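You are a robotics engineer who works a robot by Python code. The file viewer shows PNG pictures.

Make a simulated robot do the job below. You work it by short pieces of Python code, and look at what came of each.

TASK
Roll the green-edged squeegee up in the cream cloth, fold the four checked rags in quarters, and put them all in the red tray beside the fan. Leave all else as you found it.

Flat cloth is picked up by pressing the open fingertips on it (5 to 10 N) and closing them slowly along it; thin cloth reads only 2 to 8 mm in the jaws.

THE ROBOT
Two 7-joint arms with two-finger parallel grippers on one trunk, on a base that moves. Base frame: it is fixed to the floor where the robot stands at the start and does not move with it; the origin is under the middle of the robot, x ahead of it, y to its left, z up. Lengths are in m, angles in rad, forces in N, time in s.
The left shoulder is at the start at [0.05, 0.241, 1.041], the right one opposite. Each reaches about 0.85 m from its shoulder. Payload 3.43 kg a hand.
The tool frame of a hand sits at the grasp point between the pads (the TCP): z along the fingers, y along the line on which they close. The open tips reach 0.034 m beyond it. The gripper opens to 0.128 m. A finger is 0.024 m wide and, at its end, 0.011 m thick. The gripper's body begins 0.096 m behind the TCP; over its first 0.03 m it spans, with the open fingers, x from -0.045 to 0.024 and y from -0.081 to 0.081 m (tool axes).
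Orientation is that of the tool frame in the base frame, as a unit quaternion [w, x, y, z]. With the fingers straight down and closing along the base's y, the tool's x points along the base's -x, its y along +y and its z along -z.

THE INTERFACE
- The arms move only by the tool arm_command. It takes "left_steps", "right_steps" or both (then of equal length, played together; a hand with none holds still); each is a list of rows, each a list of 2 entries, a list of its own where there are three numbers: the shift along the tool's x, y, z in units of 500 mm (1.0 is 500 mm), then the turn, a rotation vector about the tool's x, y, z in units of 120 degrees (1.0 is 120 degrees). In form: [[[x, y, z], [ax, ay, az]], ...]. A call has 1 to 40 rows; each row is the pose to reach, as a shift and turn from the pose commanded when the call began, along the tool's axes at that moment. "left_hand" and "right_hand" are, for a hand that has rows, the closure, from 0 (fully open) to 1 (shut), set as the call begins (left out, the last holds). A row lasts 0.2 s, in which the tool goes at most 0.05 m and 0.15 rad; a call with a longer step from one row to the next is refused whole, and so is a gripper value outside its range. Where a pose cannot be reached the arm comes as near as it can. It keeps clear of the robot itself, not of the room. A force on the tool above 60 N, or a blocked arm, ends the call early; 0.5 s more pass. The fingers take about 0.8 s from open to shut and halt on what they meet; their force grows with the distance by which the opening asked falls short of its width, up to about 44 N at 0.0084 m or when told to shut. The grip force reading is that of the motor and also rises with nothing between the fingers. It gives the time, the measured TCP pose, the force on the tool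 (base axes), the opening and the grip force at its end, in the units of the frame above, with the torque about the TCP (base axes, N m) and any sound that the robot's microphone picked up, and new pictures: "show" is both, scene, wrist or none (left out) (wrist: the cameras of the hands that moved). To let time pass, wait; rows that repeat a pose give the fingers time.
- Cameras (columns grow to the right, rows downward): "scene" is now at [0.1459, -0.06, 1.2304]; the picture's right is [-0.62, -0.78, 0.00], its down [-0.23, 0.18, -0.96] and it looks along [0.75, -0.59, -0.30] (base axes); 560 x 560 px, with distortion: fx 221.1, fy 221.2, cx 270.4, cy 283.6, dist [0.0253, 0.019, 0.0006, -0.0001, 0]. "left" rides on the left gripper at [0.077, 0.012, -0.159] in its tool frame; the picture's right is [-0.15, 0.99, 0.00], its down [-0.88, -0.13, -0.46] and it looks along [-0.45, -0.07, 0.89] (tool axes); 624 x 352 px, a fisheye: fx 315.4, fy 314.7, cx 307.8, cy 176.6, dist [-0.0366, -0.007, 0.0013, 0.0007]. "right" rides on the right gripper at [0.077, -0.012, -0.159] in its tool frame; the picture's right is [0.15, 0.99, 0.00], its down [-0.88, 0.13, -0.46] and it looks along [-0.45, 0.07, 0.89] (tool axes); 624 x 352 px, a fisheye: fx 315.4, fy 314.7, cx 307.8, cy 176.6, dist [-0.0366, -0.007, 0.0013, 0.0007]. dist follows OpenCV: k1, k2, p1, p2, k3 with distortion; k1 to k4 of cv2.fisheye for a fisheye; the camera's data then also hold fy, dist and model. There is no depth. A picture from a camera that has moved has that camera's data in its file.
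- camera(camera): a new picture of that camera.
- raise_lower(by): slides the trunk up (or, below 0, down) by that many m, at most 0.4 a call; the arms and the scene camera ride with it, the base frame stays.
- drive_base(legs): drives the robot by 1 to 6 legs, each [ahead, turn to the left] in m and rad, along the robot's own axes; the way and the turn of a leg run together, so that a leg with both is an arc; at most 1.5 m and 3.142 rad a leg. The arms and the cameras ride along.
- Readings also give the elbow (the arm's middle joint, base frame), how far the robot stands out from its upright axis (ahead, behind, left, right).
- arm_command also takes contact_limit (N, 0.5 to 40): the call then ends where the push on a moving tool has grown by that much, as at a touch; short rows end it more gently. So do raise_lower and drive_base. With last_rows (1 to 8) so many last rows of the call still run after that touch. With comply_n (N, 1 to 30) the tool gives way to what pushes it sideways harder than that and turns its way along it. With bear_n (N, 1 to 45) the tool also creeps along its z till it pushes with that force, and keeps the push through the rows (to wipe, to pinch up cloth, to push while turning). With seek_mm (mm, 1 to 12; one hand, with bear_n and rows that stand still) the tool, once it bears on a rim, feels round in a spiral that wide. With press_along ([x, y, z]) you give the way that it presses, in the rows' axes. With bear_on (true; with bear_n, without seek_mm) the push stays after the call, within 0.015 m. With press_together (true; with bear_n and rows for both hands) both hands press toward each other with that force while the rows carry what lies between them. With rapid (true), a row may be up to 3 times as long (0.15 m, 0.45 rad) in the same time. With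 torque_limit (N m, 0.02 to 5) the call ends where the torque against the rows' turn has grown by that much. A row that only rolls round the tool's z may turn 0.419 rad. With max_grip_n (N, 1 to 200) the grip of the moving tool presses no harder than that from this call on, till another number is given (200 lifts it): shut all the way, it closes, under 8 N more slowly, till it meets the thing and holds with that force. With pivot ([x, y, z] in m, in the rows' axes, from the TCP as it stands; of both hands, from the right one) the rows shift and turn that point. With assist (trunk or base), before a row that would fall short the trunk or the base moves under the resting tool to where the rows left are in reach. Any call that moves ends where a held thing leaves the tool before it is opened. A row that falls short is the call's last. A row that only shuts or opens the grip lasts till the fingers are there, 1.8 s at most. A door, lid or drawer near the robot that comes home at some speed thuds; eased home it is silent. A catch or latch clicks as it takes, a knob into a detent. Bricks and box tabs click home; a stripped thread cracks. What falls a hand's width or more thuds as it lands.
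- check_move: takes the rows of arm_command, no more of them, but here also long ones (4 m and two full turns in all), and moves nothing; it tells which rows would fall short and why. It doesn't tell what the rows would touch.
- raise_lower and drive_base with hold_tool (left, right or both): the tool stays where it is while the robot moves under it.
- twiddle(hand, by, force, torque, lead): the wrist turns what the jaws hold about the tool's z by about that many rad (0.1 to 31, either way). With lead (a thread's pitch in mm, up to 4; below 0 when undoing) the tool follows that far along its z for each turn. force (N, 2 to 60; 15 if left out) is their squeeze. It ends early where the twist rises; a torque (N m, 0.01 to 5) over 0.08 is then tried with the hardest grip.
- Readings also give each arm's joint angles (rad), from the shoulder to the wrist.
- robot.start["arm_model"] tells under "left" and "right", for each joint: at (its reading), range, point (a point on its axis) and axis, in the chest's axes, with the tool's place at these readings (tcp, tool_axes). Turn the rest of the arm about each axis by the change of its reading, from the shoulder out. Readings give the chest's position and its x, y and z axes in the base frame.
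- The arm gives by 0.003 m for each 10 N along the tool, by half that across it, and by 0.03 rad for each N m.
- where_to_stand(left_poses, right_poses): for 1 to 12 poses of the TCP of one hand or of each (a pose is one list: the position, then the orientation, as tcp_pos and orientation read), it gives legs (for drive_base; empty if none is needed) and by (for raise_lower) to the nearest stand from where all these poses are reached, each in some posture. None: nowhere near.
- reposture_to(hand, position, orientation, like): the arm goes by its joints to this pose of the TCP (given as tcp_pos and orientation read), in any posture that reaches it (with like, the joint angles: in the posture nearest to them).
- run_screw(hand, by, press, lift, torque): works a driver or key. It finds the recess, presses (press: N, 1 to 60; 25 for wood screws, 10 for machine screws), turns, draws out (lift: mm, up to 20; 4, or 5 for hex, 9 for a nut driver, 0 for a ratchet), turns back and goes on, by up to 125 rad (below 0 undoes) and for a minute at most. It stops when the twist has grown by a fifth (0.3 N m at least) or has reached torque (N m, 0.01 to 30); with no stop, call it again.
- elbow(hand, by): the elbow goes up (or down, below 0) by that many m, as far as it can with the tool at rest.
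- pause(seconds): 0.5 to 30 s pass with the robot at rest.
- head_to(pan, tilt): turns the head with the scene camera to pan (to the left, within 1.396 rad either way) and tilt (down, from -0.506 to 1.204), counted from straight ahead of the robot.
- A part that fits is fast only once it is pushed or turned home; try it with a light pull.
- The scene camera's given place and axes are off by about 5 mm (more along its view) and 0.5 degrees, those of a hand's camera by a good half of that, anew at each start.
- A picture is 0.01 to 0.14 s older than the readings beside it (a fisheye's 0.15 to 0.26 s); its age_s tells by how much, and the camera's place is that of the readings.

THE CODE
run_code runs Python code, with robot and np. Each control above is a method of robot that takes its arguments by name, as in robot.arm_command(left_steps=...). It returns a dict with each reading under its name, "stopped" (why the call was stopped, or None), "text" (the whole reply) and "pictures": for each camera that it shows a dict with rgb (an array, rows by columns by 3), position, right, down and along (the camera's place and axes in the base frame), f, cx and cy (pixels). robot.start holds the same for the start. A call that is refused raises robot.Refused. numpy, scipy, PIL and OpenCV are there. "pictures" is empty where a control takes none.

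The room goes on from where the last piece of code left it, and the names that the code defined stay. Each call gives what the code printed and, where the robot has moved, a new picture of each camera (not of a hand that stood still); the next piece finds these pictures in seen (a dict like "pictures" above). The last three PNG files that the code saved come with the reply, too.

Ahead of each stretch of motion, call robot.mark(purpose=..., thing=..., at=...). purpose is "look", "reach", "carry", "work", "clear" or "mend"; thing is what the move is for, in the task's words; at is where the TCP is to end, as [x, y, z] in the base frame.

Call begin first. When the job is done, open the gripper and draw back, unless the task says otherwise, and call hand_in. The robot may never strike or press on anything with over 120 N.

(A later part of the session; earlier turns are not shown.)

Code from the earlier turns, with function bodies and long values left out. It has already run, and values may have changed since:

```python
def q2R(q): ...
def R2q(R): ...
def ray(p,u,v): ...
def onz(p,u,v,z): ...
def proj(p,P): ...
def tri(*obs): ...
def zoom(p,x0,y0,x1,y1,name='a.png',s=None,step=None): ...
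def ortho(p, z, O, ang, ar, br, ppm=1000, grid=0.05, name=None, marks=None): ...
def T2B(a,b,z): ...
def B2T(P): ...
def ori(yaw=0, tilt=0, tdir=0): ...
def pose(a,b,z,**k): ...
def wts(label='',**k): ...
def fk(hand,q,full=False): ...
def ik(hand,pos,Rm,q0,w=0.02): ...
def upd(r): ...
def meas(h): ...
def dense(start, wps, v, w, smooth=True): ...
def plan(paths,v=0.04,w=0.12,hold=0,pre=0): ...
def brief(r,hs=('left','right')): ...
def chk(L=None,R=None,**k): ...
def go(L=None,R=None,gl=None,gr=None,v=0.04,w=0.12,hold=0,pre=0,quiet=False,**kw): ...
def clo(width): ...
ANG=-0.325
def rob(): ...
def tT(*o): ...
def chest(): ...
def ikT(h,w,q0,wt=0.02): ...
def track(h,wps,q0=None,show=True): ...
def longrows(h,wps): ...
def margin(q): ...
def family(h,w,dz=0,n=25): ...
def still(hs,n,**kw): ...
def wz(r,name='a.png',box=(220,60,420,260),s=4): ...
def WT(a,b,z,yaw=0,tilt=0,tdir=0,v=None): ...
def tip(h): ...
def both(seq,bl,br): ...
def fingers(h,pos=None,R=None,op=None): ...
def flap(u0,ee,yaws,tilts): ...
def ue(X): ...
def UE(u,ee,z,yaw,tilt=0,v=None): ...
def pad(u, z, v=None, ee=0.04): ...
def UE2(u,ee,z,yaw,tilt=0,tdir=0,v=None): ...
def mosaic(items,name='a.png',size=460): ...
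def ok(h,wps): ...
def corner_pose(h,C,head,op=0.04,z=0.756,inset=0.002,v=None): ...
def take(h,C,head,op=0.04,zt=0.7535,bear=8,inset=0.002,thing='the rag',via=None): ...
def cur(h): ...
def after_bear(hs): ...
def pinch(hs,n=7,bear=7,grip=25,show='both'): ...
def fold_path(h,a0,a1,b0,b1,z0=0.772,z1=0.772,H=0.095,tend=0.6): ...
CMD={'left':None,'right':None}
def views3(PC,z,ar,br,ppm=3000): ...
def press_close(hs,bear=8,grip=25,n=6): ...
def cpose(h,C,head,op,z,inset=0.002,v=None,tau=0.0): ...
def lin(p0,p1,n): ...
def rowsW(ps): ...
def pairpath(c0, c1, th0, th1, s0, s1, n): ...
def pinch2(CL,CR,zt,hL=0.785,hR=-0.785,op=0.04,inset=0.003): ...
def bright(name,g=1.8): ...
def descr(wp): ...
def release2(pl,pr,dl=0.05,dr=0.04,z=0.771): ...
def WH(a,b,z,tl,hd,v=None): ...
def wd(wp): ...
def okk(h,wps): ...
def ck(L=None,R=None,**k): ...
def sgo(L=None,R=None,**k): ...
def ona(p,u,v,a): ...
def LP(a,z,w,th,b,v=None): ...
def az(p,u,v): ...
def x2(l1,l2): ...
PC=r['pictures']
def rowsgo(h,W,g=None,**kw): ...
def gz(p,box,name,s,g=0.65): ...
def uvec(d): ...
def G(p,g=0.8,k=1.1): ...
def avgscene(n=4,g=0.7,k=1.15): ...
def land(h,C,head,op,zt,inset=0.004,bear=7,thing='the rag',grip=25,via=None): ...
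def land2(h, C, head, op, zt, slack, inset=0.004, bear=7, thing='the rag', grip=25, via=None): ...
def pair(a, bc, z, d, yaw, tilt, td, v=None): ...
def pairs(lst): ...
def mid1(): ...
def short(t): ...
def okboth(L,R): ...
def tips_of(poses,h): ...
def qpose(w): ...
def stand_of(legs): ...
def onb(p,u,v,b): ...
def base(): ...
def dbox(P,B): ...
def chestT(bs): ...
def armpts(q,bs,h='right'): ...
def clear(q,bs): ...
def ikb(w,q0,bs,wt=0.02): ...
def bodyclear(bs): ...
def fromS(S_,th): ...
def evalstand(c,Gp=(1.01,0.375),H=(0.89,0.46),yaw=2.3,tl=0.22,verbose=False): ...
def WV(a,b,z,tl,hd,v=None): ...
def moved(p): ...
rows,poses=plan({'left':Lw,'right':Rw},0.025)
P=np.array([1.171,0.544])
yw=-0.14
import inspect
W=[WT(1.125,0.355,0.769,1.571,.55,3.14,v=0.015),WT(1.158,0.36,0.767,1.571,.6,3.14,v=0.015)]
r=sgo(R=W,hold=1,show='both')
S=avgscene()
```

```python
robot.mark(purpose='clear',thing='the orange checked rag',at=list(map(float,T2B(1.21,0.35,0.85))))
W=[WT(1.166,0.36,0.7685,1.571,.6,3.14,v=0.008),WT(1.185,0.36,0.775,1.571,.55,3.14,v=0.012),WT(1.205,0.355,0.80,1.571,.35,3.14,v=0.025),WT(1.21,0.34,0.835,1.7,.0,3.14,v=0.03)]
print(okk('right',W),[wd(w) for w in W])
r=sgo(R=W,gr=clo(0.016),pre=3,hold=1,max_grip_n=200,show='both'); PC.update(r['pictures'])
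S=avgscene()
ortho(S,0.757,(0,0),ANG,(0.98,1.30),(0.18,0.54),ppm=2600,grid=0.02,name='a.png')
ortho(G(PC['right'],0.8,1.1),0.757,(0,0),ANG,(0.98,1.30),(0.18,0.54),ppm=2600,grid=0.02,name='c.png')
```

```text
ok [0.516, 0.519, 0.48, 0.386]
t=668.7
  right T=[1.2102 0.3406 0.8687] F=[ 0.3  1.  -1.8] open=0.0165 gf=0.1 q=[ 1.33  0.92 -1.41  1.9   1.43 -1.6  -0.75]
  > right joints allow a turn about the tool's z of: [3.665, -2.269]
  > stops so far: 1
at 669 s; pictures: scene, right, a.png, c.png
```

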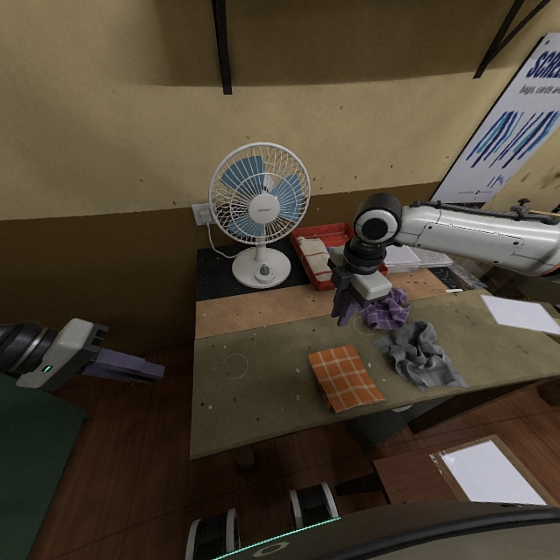

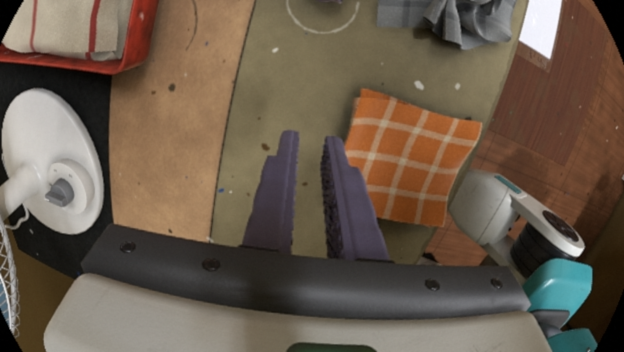

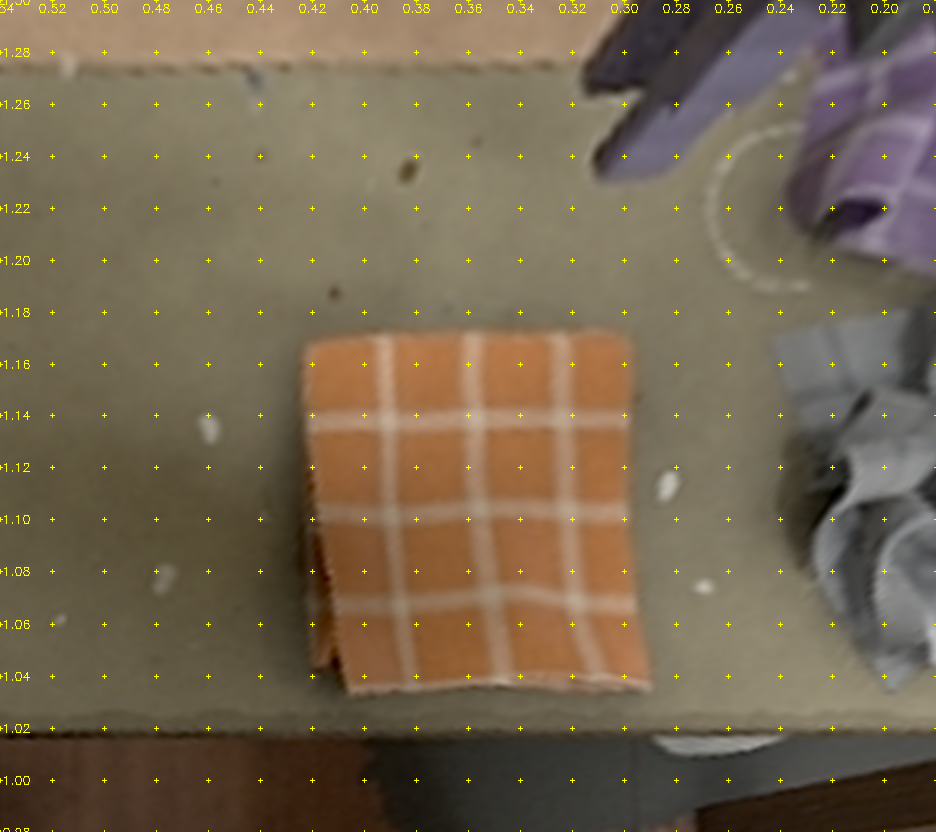

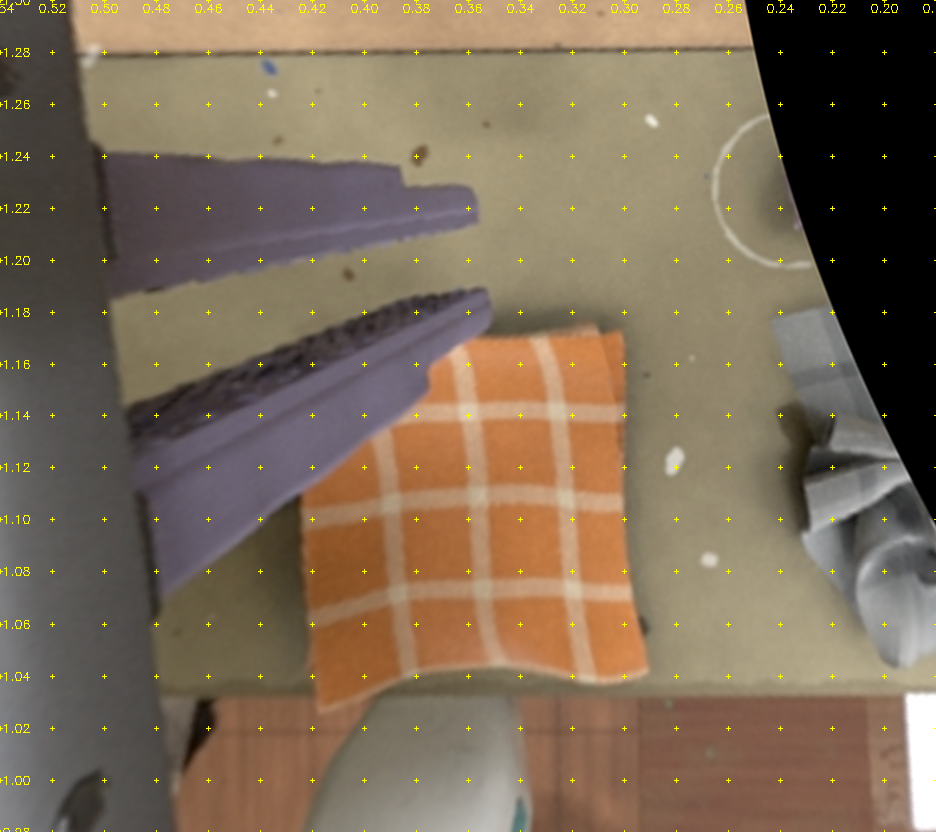

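```python
bc=0.357
R=[WH(1.185,0.30,0.83,0.95,0.45),WH(1.09,0.29,0.826,1.25,0.35),WH(0.985,0.31,0.812,1.35,0.2),WH(0.985,bc-0.005,0.772,1.42,0.03,v=0.03),LP(1.016,0.7485,0.03,1.42,bc,v=0.015)]
L=[WT(1.15,0.62,0.83,-0.6,0.6,-1.6,v=0.02),WT(1.135,0.47,0.815,-1.25,0.5,-1.571,v=0.025),WT(1.13,bc+0.008,0.785,-1.571,0.45,-1.571,v=0.025)]
print(okboth(L,R))
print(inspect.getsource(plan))
rows,poses=plan({'left':L,'right':R},0.04,0.12,0,0)
for i in range(len(rows['left_steps'])):
    pl,Rl=poses['left'][0][i],poses['left'][1][i]; pr,Rr=poses['right'][0][i],poses['right'][1][i]
    print(i,np.round(B2T(pl+Rl.apply([0,0,.034])),3),np.round(B2T(pr+Rr.apply([0,0,.034])),3))
```

```text
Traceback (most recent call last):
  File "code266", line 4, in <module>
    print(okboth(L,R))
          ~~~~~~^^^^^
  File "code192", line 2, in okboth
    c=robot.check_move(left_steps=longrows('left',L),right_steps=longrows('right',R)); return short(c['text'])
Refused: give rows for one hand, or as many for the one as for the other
at 669 s; pictures: none, as the robot has not moved
```

```python
print(ck(L,R)[:600])
rows,poses=plan({'left':L,'right':R},0.04,0.12,0,0)
def showplan(L=None,R=None,v=0.04,w=0.12):
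    paths={h:p for h,p in(('left',L),('right',R)) if p is not None}
    rows,poses=plan(paths,v,w,0,0)
    n=len(list(rows.values())[0])
    for i in range(n):
        print(i,*[np.round(B2T(poses[h][0][i]+poses[h][1][i].apply([0,0,.034])),3) for h in paths])
showplan(L,R)
```

```text
every row is in reach
0 [1.159 0.74  0.83 ] [1.209 0.337 0.834]
1 [1.158 0.723 0.83 ] [1.207 0.333 0.832]
2 [1.156 0.705 0.83 ] [1.204 0.328 0.831]
3 [1.155 0.687 0.83 ] [1.202 0.323 0.83 ]
4 [1.154 0.669 0.83 ] [1.199 0.319 0.829]
5 [1.152 0.652 0.83 ] [1.196 0.314 0.829]
6 [1.151 0.634 0.83 ] [1.193 0.31  0.829]
7 [1.149 0.615 0.83 ] [1.189 0.305 0.829]
8 [1.147 0.593 0.827] [1.186 0.301 0.83 ]
9 [1.145 0.571 0.825] [1.156 0.297 0.829]
10 [1.143 0.549 0.823] [1.121 0.293 0.827]
11 [1.14  0.527 0.821] [1.086 0.291 0.825]
12 [1.138 0.505 0.818] [1.05  0.298 0.821]
13 [1.136 0.483 0.816] [1.014 0.305 0.816]
14 [1.135 0.461 0.812] [0.985 0.314 0.808]
15 [1.133 0.439 0.806] [0.985 0.333 0.79 ]
16 [1.132 0.418 0.8  ] [0.985 0.352 0.772]
17 [1.131 0.396 0.794] [0.998 0.354 0.769]
18 [1.13  0.375 0.788] [1.012 0.356 0.765]
19 [1.13  0.365 0.785] [1.018 0.357 0.763]
at 669 s; pictures: scene
```

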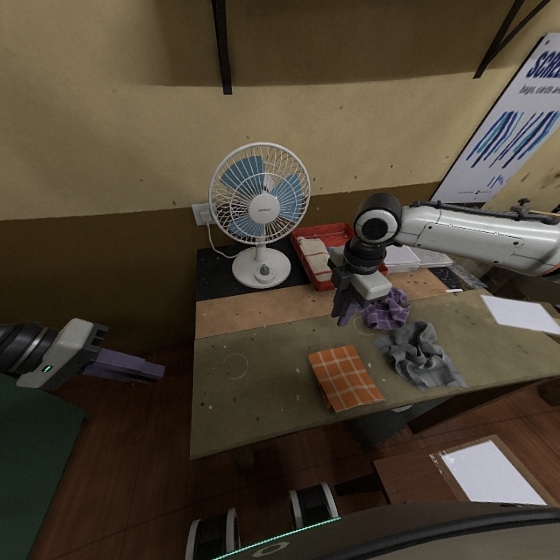

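```python
robot.mark(purpose='reach',thing='the orange checked rag',at=list(map(float,T2B(0.985,bc,0.768))))
r=sgo(L=L,R=R,gl=clo(0.05),gr=clo(0.03),hold=1,max_grip_n=200,show='both'); PC.update(r['pictures'])
print(tip('left'),tip('right'))
gz(PC['right'],(180,10,480,270),'c.png',4)
gz(PC['left'],(180,10,480,270),'b.png',4)
```

```text
t=673.6
  left T=[1.13   0.3799 0.8161] F=[0.9 0.5 0.2] open=0.0499 gf=0.1 q=[ 1.42 -0.1  -1.79  1.5   1.39 -0.91  0.09]
  right T=[0.9849 0.3563 0.7687] F=[-2.9 -0.3  0.7] open=0.0295 gf=0.0 q=[ 0.08  0.95 -1.92  2.06 -1.52 -1.77  0.48]
  > left joints allow a turn about the tool's z of: [2.967, -3.316]
  > right joints allow a turn about the tool's z of: [0.524, -0.349]
  > stops so far: 1
[1.13   0.3652 0.7855] [1.0185 0.3563 0.7634]
at 674 s; pictures: scene, right, left, c.png, b.png
```

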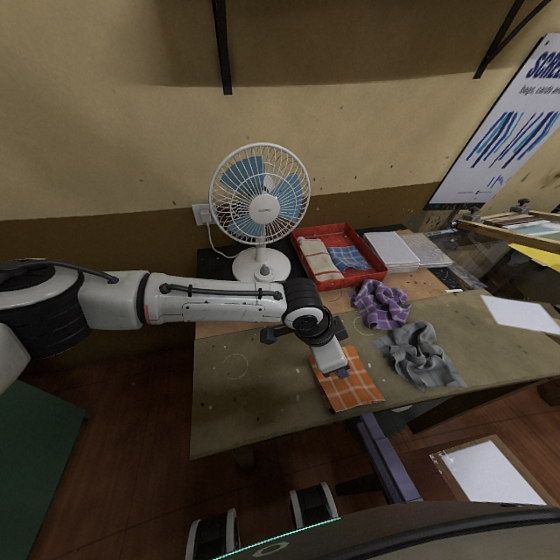

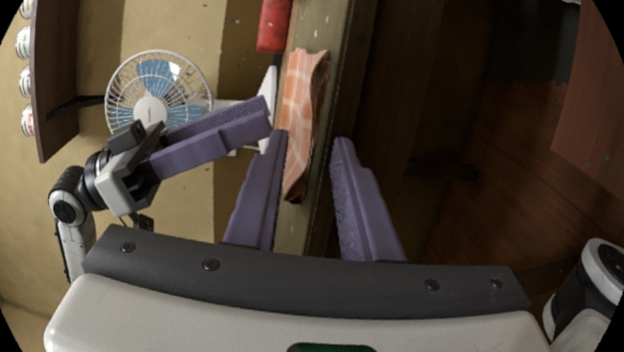

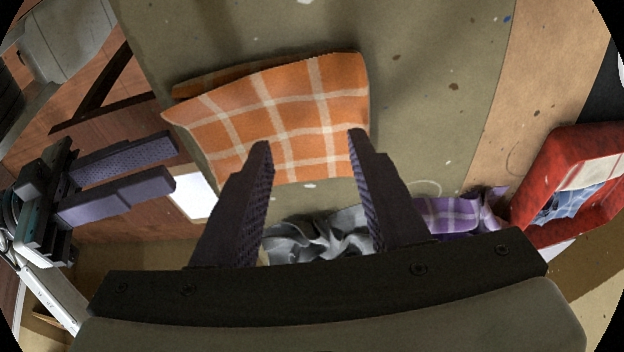

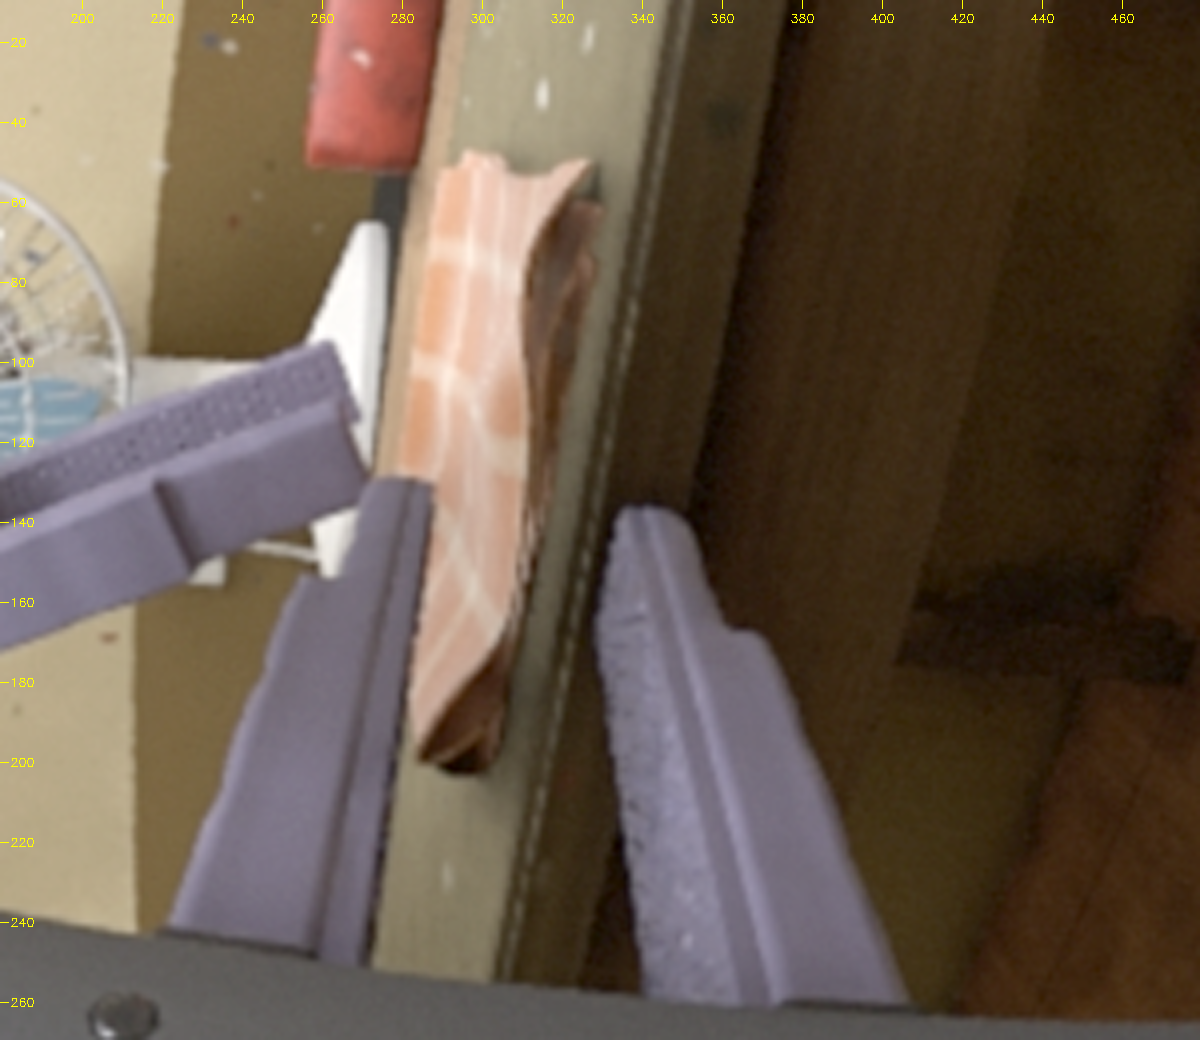

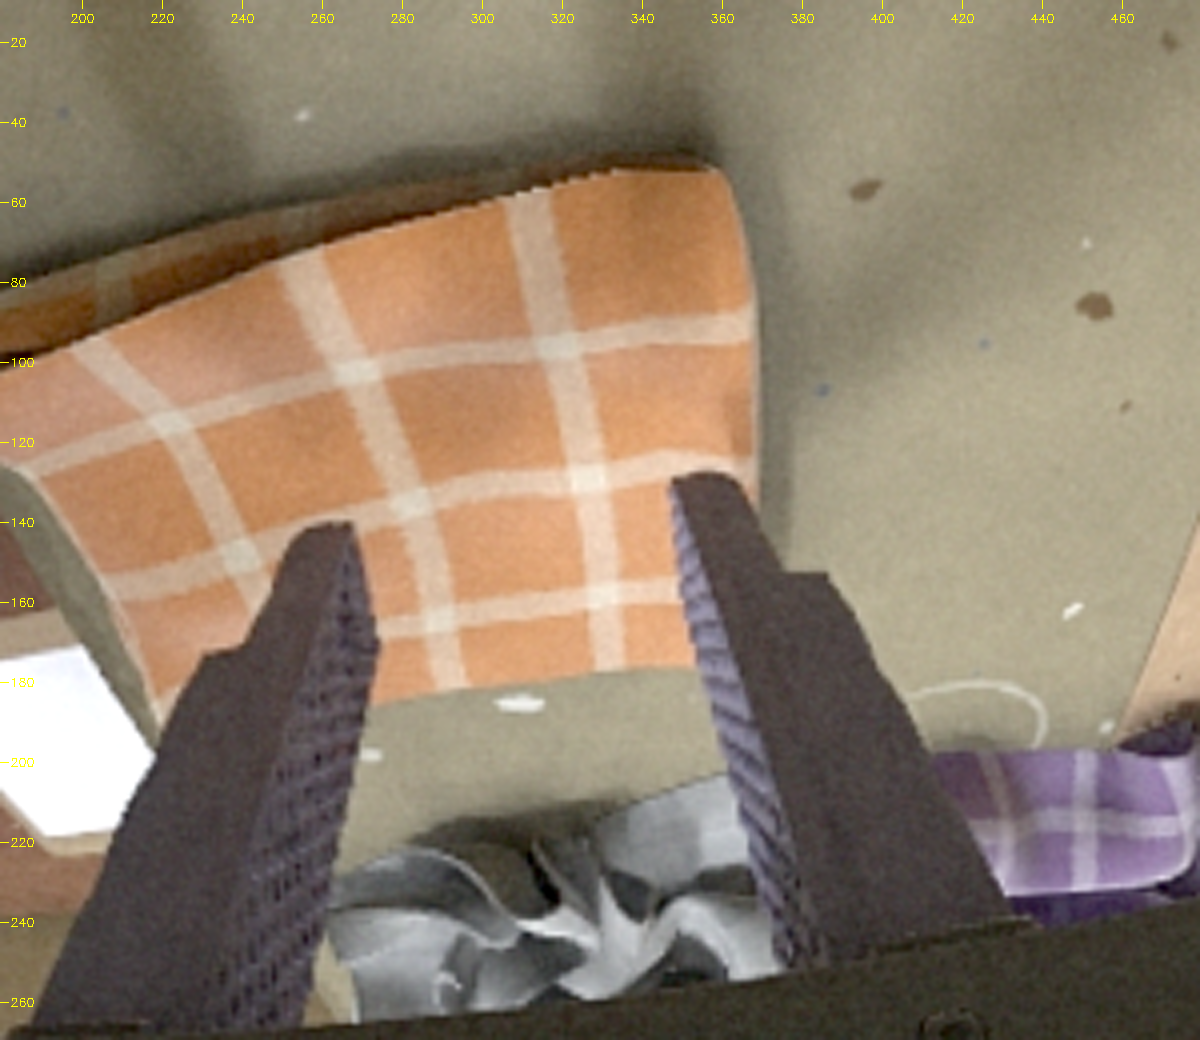

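```python
robot.mark(purpose='reach',thing='the orange checked rag',at=list(map(float,T2B(1.13,0.364,0.794))))
r=sgo(L=[WT(1.13,0.350,0.7645,-1.571,0.45,-1.571,v=0.012)],R=[LP(1.0225,0.748,0.03,1.42,bc,v=0.006)],quiet=True)
robot.mark(purpose='work',thing='the orange checked rag',at=list(map(float,T2B(1.083,0.364,0.794))))
p0,R0=cur('left'); d=R0.inv().apply(T2B(1.0,0,0)-T2B(1.048,0,0))
rows=[[[0,0,0],[0,0,0]]]*2+[[list(map(float,d*f/0.5)),[0,0,0]] for f in (0.1,0.28,0.48,0.68,0.87,1.0)]
r=upd(robot.arm_command(left_steps=rows,bear_n=5,show='both')); CMD['left']=None; brief(r,['left']); PC.update(r['pictures'])
PC['right']=robot.camera(camera='right')['pictures']['right']
print(tip('left'),tip('right'))
gz(PC['right'],(180,10,480,270),'c.png',4)
gz(PC['left'],(60,10,420,270),'b.png',4)
gz(PC['scene'],(280,320,440,480),'a.png',6)
```

```text
t=676.7
  left T=[1.0824 0.3613 0.7915] F=[1.8 0.3 5.4] open=0.0499 gf=0.0 q=[ 1.36 -0.17 -1.84  1.54  1.24 -0.9   0.26]
  > left joints allow a turn about the tool's z of: [3.316, -3.142]
  > stops so far: 1
[1.0823 0.3464 0.7609] [1.0249 0.3565 0.7634]
at 677 s; pictures: scene, right, left, c.png, b.png, a.png
```

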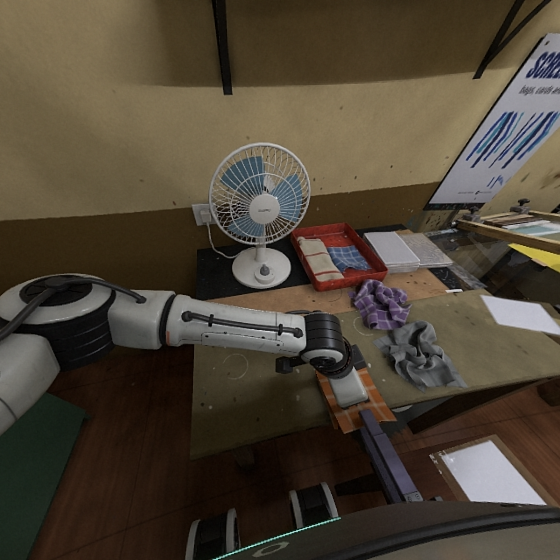

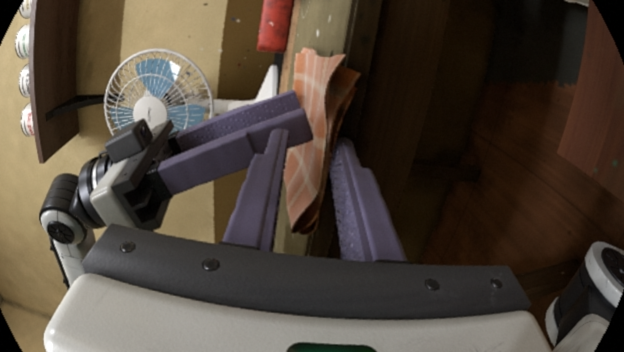

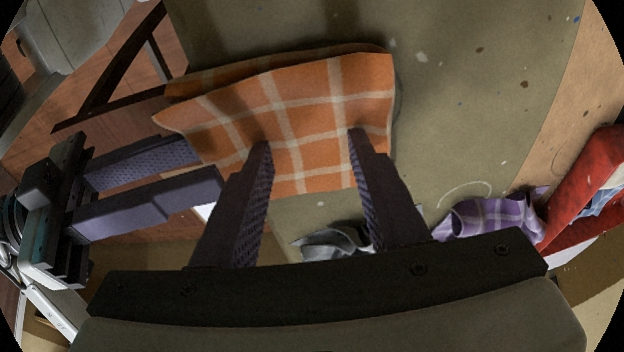

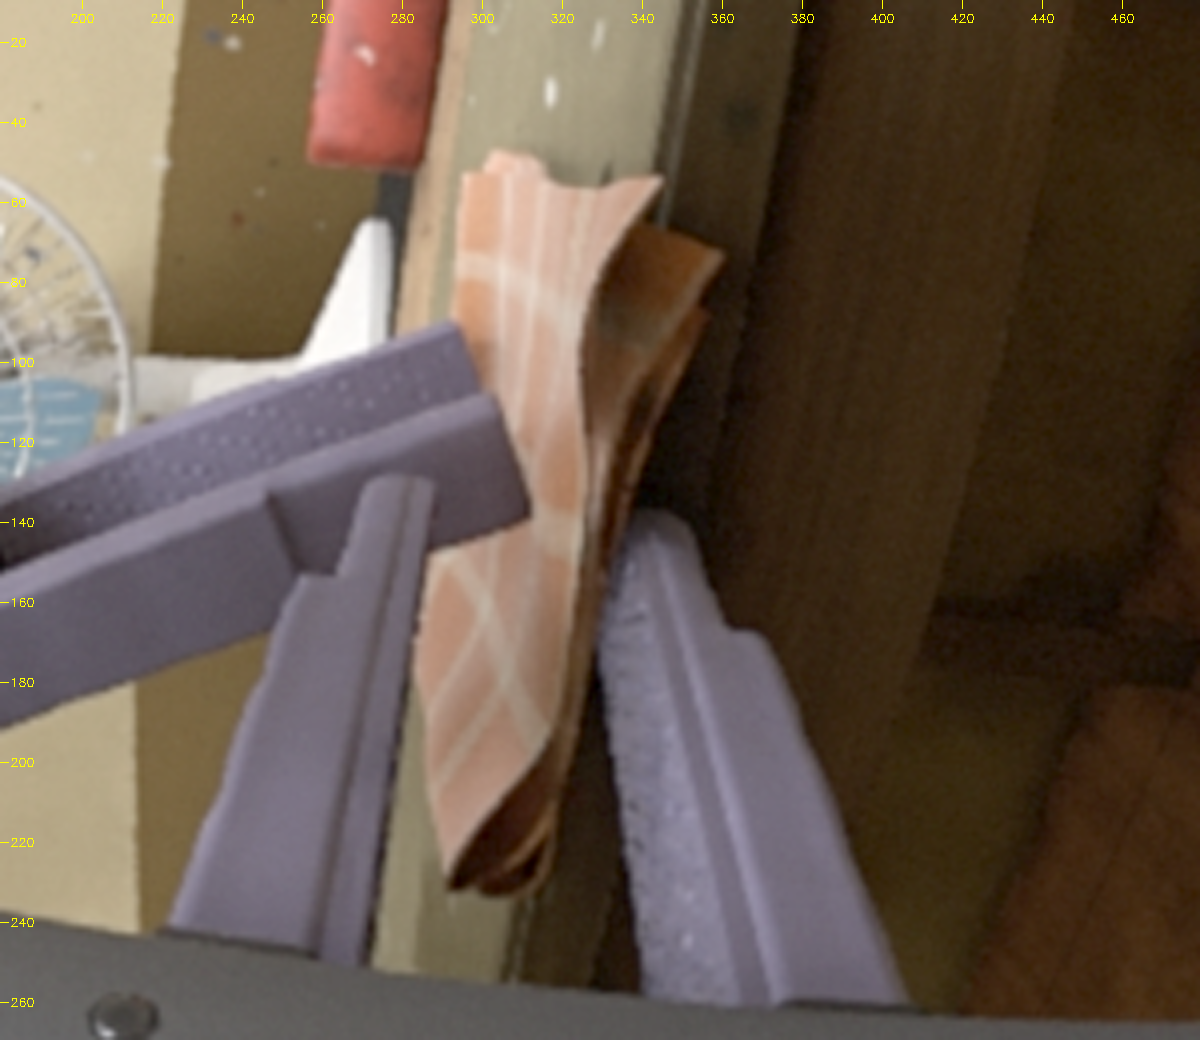

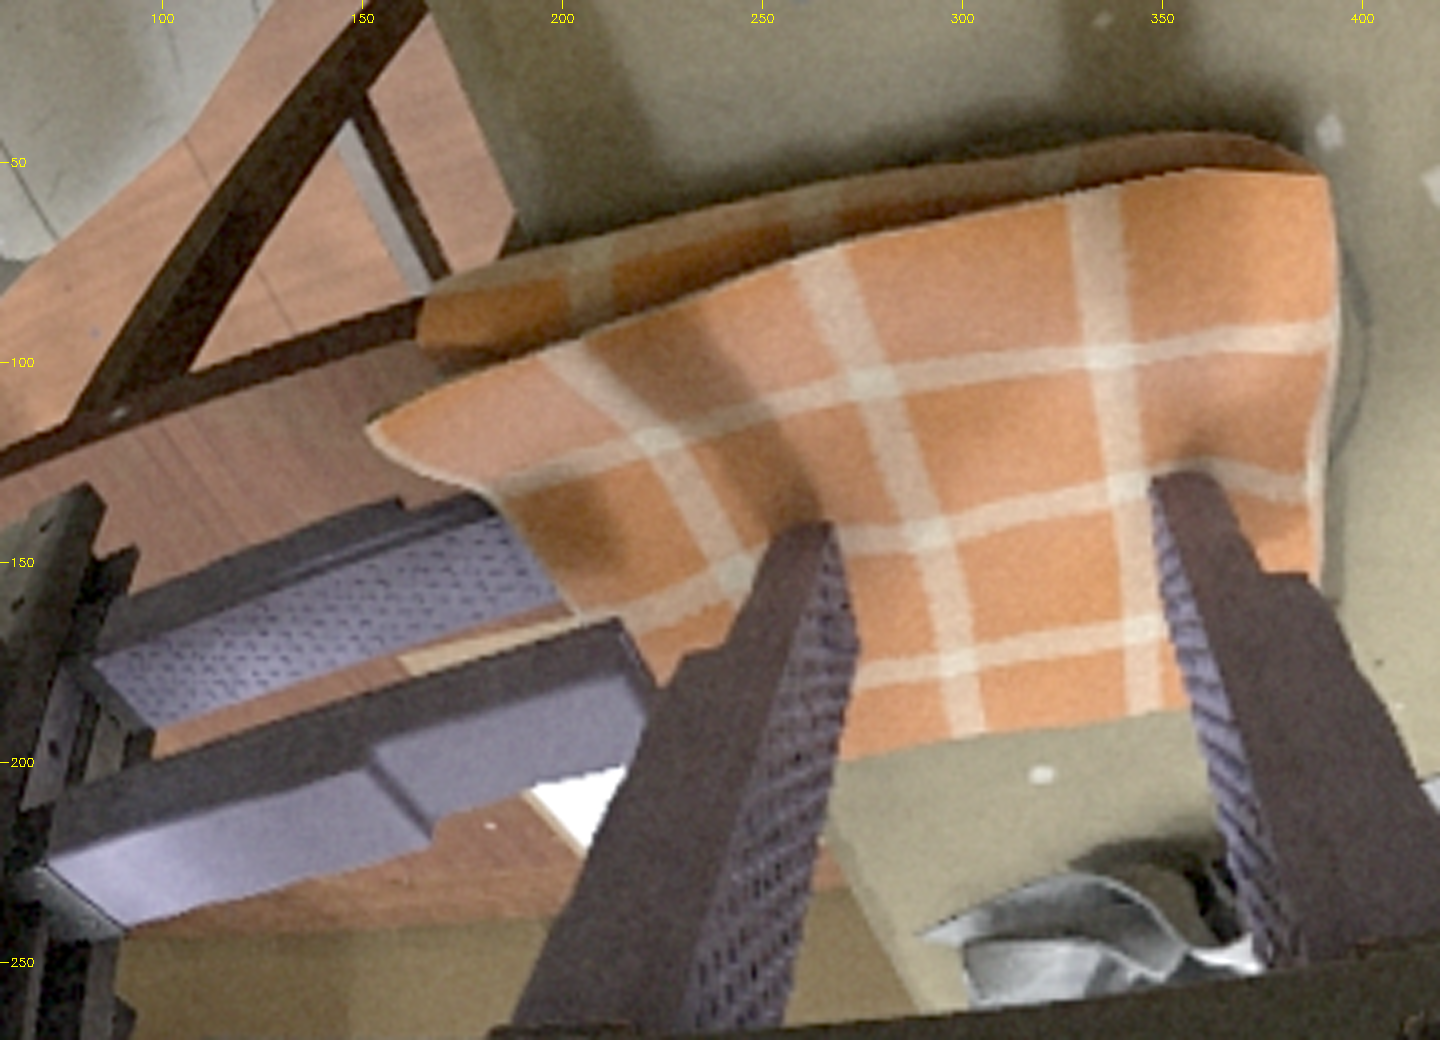

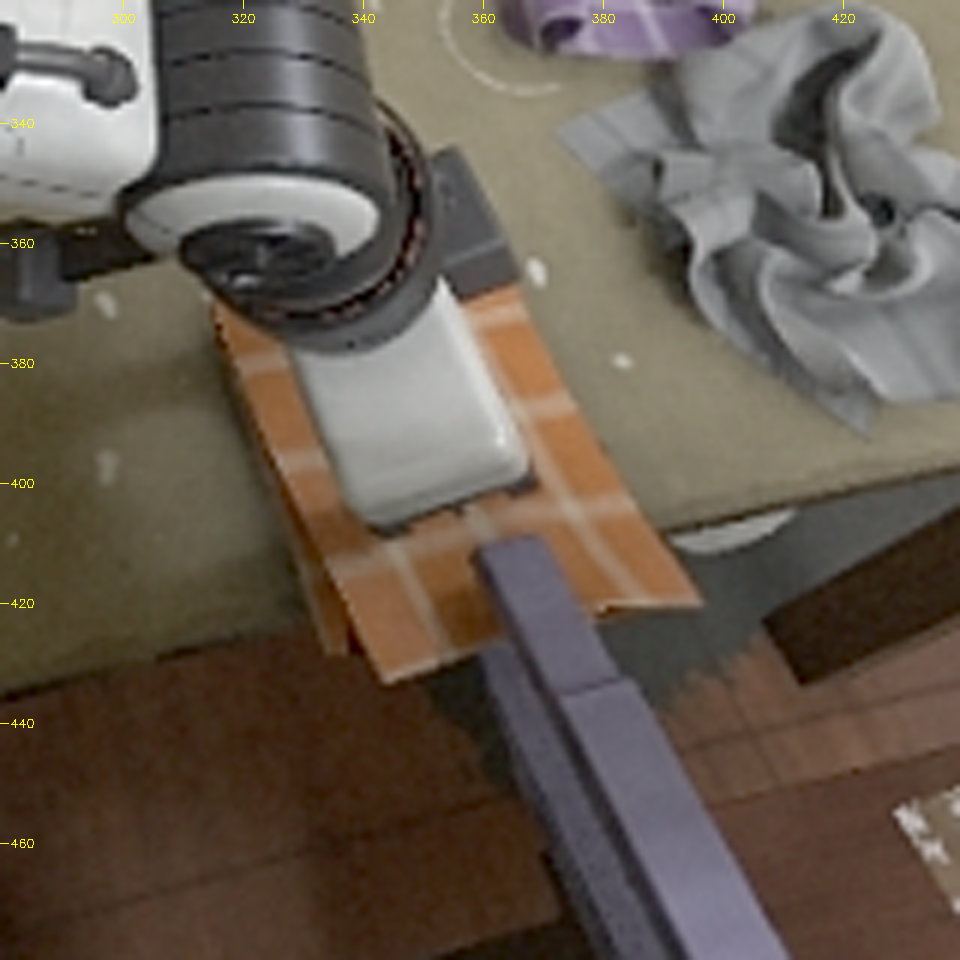

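```python
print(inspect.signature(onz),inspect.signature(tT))
for z in (0.756,0.76):
    print(z,[np.round(B2T(onz(PC['left'],u,v,z)),3) for (u,v) in [(185,139),(203,163),(165,92),(390,55),(388,140)]])
    print(z,[np.round(B2T(onz(PC['scene'],u,v,z)),3) for (u,v) in [(360,427),(380,422),(344,433),(396,420)]])
```

```text
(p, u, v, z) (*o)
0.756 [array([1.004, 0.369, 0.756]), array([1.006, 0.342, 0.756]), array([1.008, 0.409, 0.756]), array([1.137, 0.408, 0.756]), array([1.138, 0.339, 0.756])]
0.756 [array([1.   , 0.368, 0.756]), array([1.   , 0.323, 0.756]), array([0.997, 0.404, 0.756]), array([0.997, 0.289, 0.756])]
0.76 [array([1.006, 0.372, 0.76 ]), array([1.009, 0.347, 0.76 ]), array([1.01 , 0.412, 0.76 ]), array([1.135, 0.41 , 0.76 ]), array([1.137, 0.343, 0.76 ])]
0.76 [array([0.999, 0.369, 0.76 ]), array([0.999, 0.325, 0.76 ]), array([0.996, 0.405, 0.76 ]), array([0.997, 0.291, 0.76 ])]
at 677 s; pictures: none, as the robot has not moved
```

```python
p0,R0=cur('left'); d=R0.inv().apply(T2B(1.0,0,0)-T2B(1.007,0,0))
rows=[[list(map(float,d*f/0.5)),[0,0,0]] for f in (0.5,1.0)]
r=upd(robot.arm_command(left_steps=rows,bear_n=5)); after_bear(['left']); brief(r,['left'])
robot.mark(purpose='reach',thing='the orange checked rag',at=list(map(float,T2B(0.99,bc,0.765))))
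r=sgo(R=[WH(1.0235,bc,0.7595,1.42,0,v=0.001)],gr=1.0,hold=2,max_grip_n=22,show='both'); PC.update(r['pictures'])
PC['left']=robot.camera(camera='left')['pictures']['left']
print(tip('left'),tip('right'))
gz(PC['right'],(180,10,480,270),'c.png',4)
gz(PC['left'],(60,10,420,270),'b.png',4)
```

```text
t=677.6
  left T=[1.0752 0.3613 0.7915] F=[ 2.5 -0.7  5.4] open=0.0499 gf=0.1 q=[ 1.36 -0.18 -1.84  1.57  1.23 -0.9   0.28]
  > left joints allow a turn about the tool's z of: [3.316, -3.142]
  > stops so far: 1
t=680.5
  right T=[0.9895 0.3567 0.7649] F=[-2.9 -0.9  0.1] open=0.0044 gf=22.3 q=[ 0.08  0.94 -1.91  2.04 -1.52 -1.76  0.49]
  > right joints allow a turn about the tool's z of: [0.524, -0.349]
  > stops so far: 1
[1.0742 0.3462 0.7612] [1.0231 0.3567 0.7598]
at 681 s; pictures: scene, right, left, c.png, b.png
```

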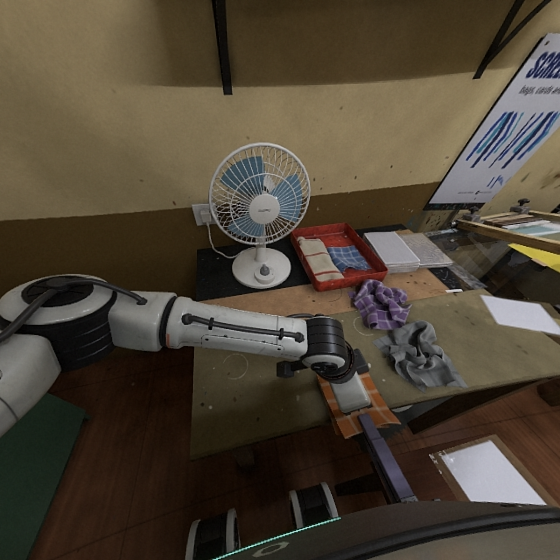

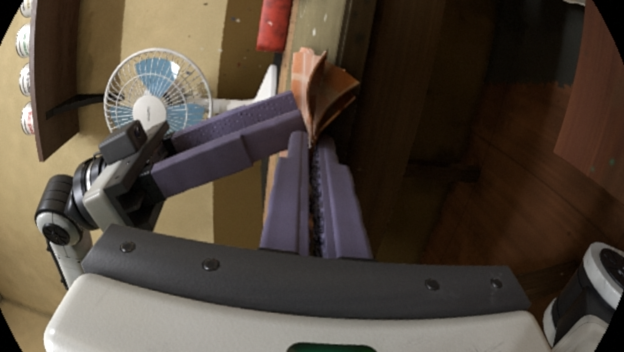

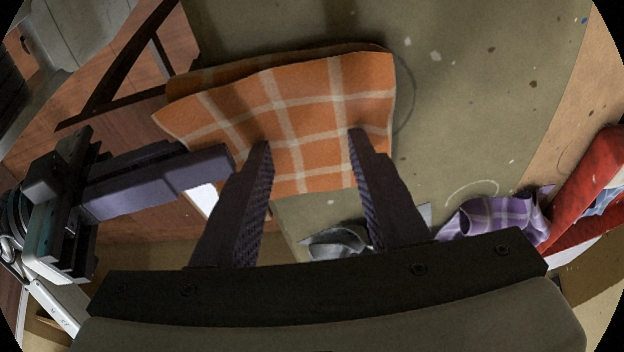

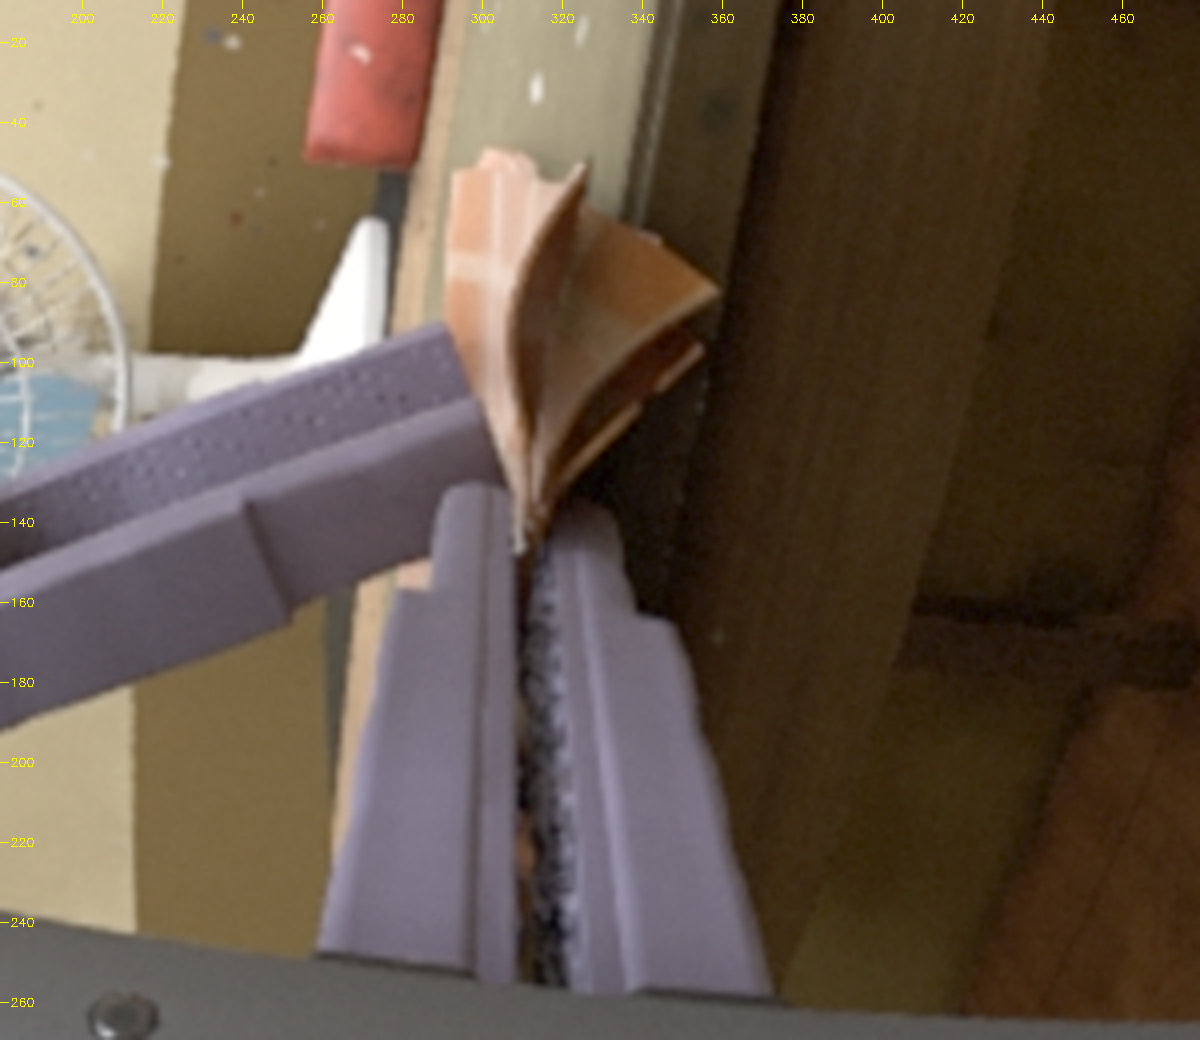

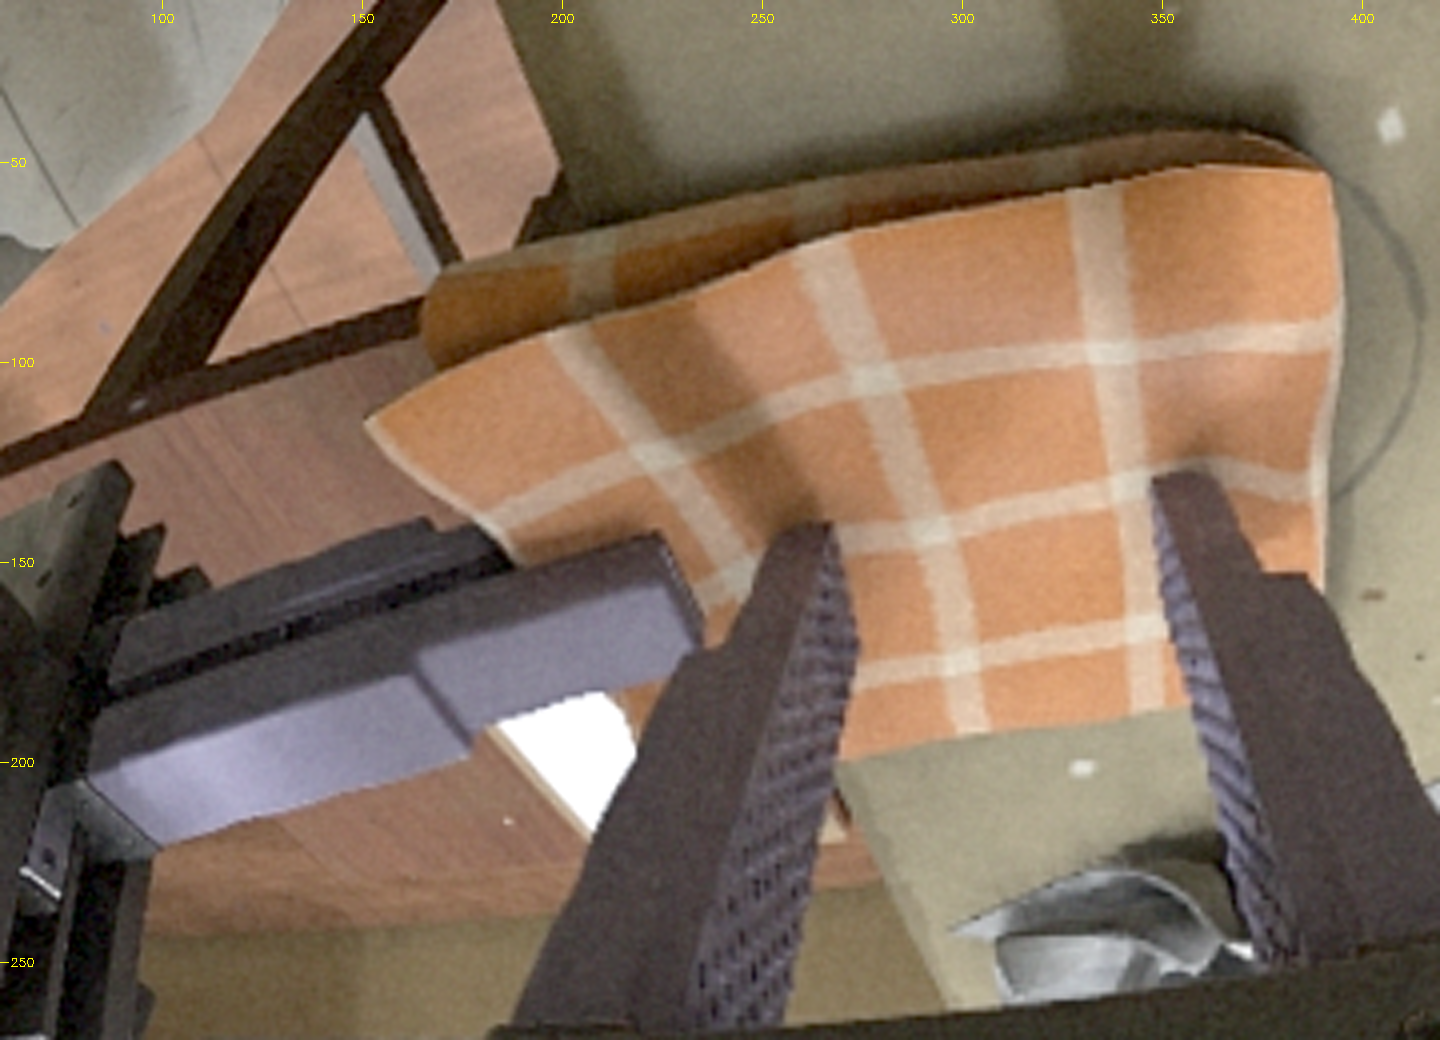

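```python
robot.mark(purpose='clear',thing='the orange checked rag',at=list(map(float,T2B(1.12,0.56,0.87))))
r=sgo(L=[WT(1.078,0.356,0.78,-1.571,0.45,-1.571,v=0.015),WT(1.10,0.43,0.82,-1.45,0.45,-1.571),WT(1.12,0.56,0.84,-1.1,0.4,-1.6)],quiet=True)
robot.mark(purpose='carry',thing='the orange checked rag',at=list(map(float,T2B(1.555,0.163,0.89))))
W=[WH(1.022,bc,0.775,1.42,.0,v=0.015),WH(1.025,bc,0.80,1.42,.05,v=0.02),WH(1.06,.315,.85,1.45,.22,v=0.03),WH(1.11,.29,.89,1.45,.32,v=0.03),WH(1.20,.24,.91,1.38,.3,v=0.035),WH(1.33,.19,.92,1.25,.12,v=0.035),WH(1.52,.162,.91,1.15,0,v=0.035),WH(1.577,.163,.872,0.76,0,v=0.025)]
print(ck(R=W))
r=sgo(R=W,hold=1,show='both'); PC.update(r['pictures'])
gz(PC['right'],(180,10,520,270),'c.png',4)
gz(PC['scene'],(280,200,420,320),'a.png',8)
```

```text
every row is in reach
t=688.2
  right T=[1.5546 0.1648 0.8954] F=[-2.5 -0.2 -0.2] open=0.0042 gf=22.8 q=[ 1.44  0.56 -1.61  0.52  1.66 -0.67 -1.64]
  > right joints allow a turn about the tool's z of: [4.712, -1.396]
  > stops so far: 1
at 689 s; pictures: scene, right, left, c.png, a.png
```

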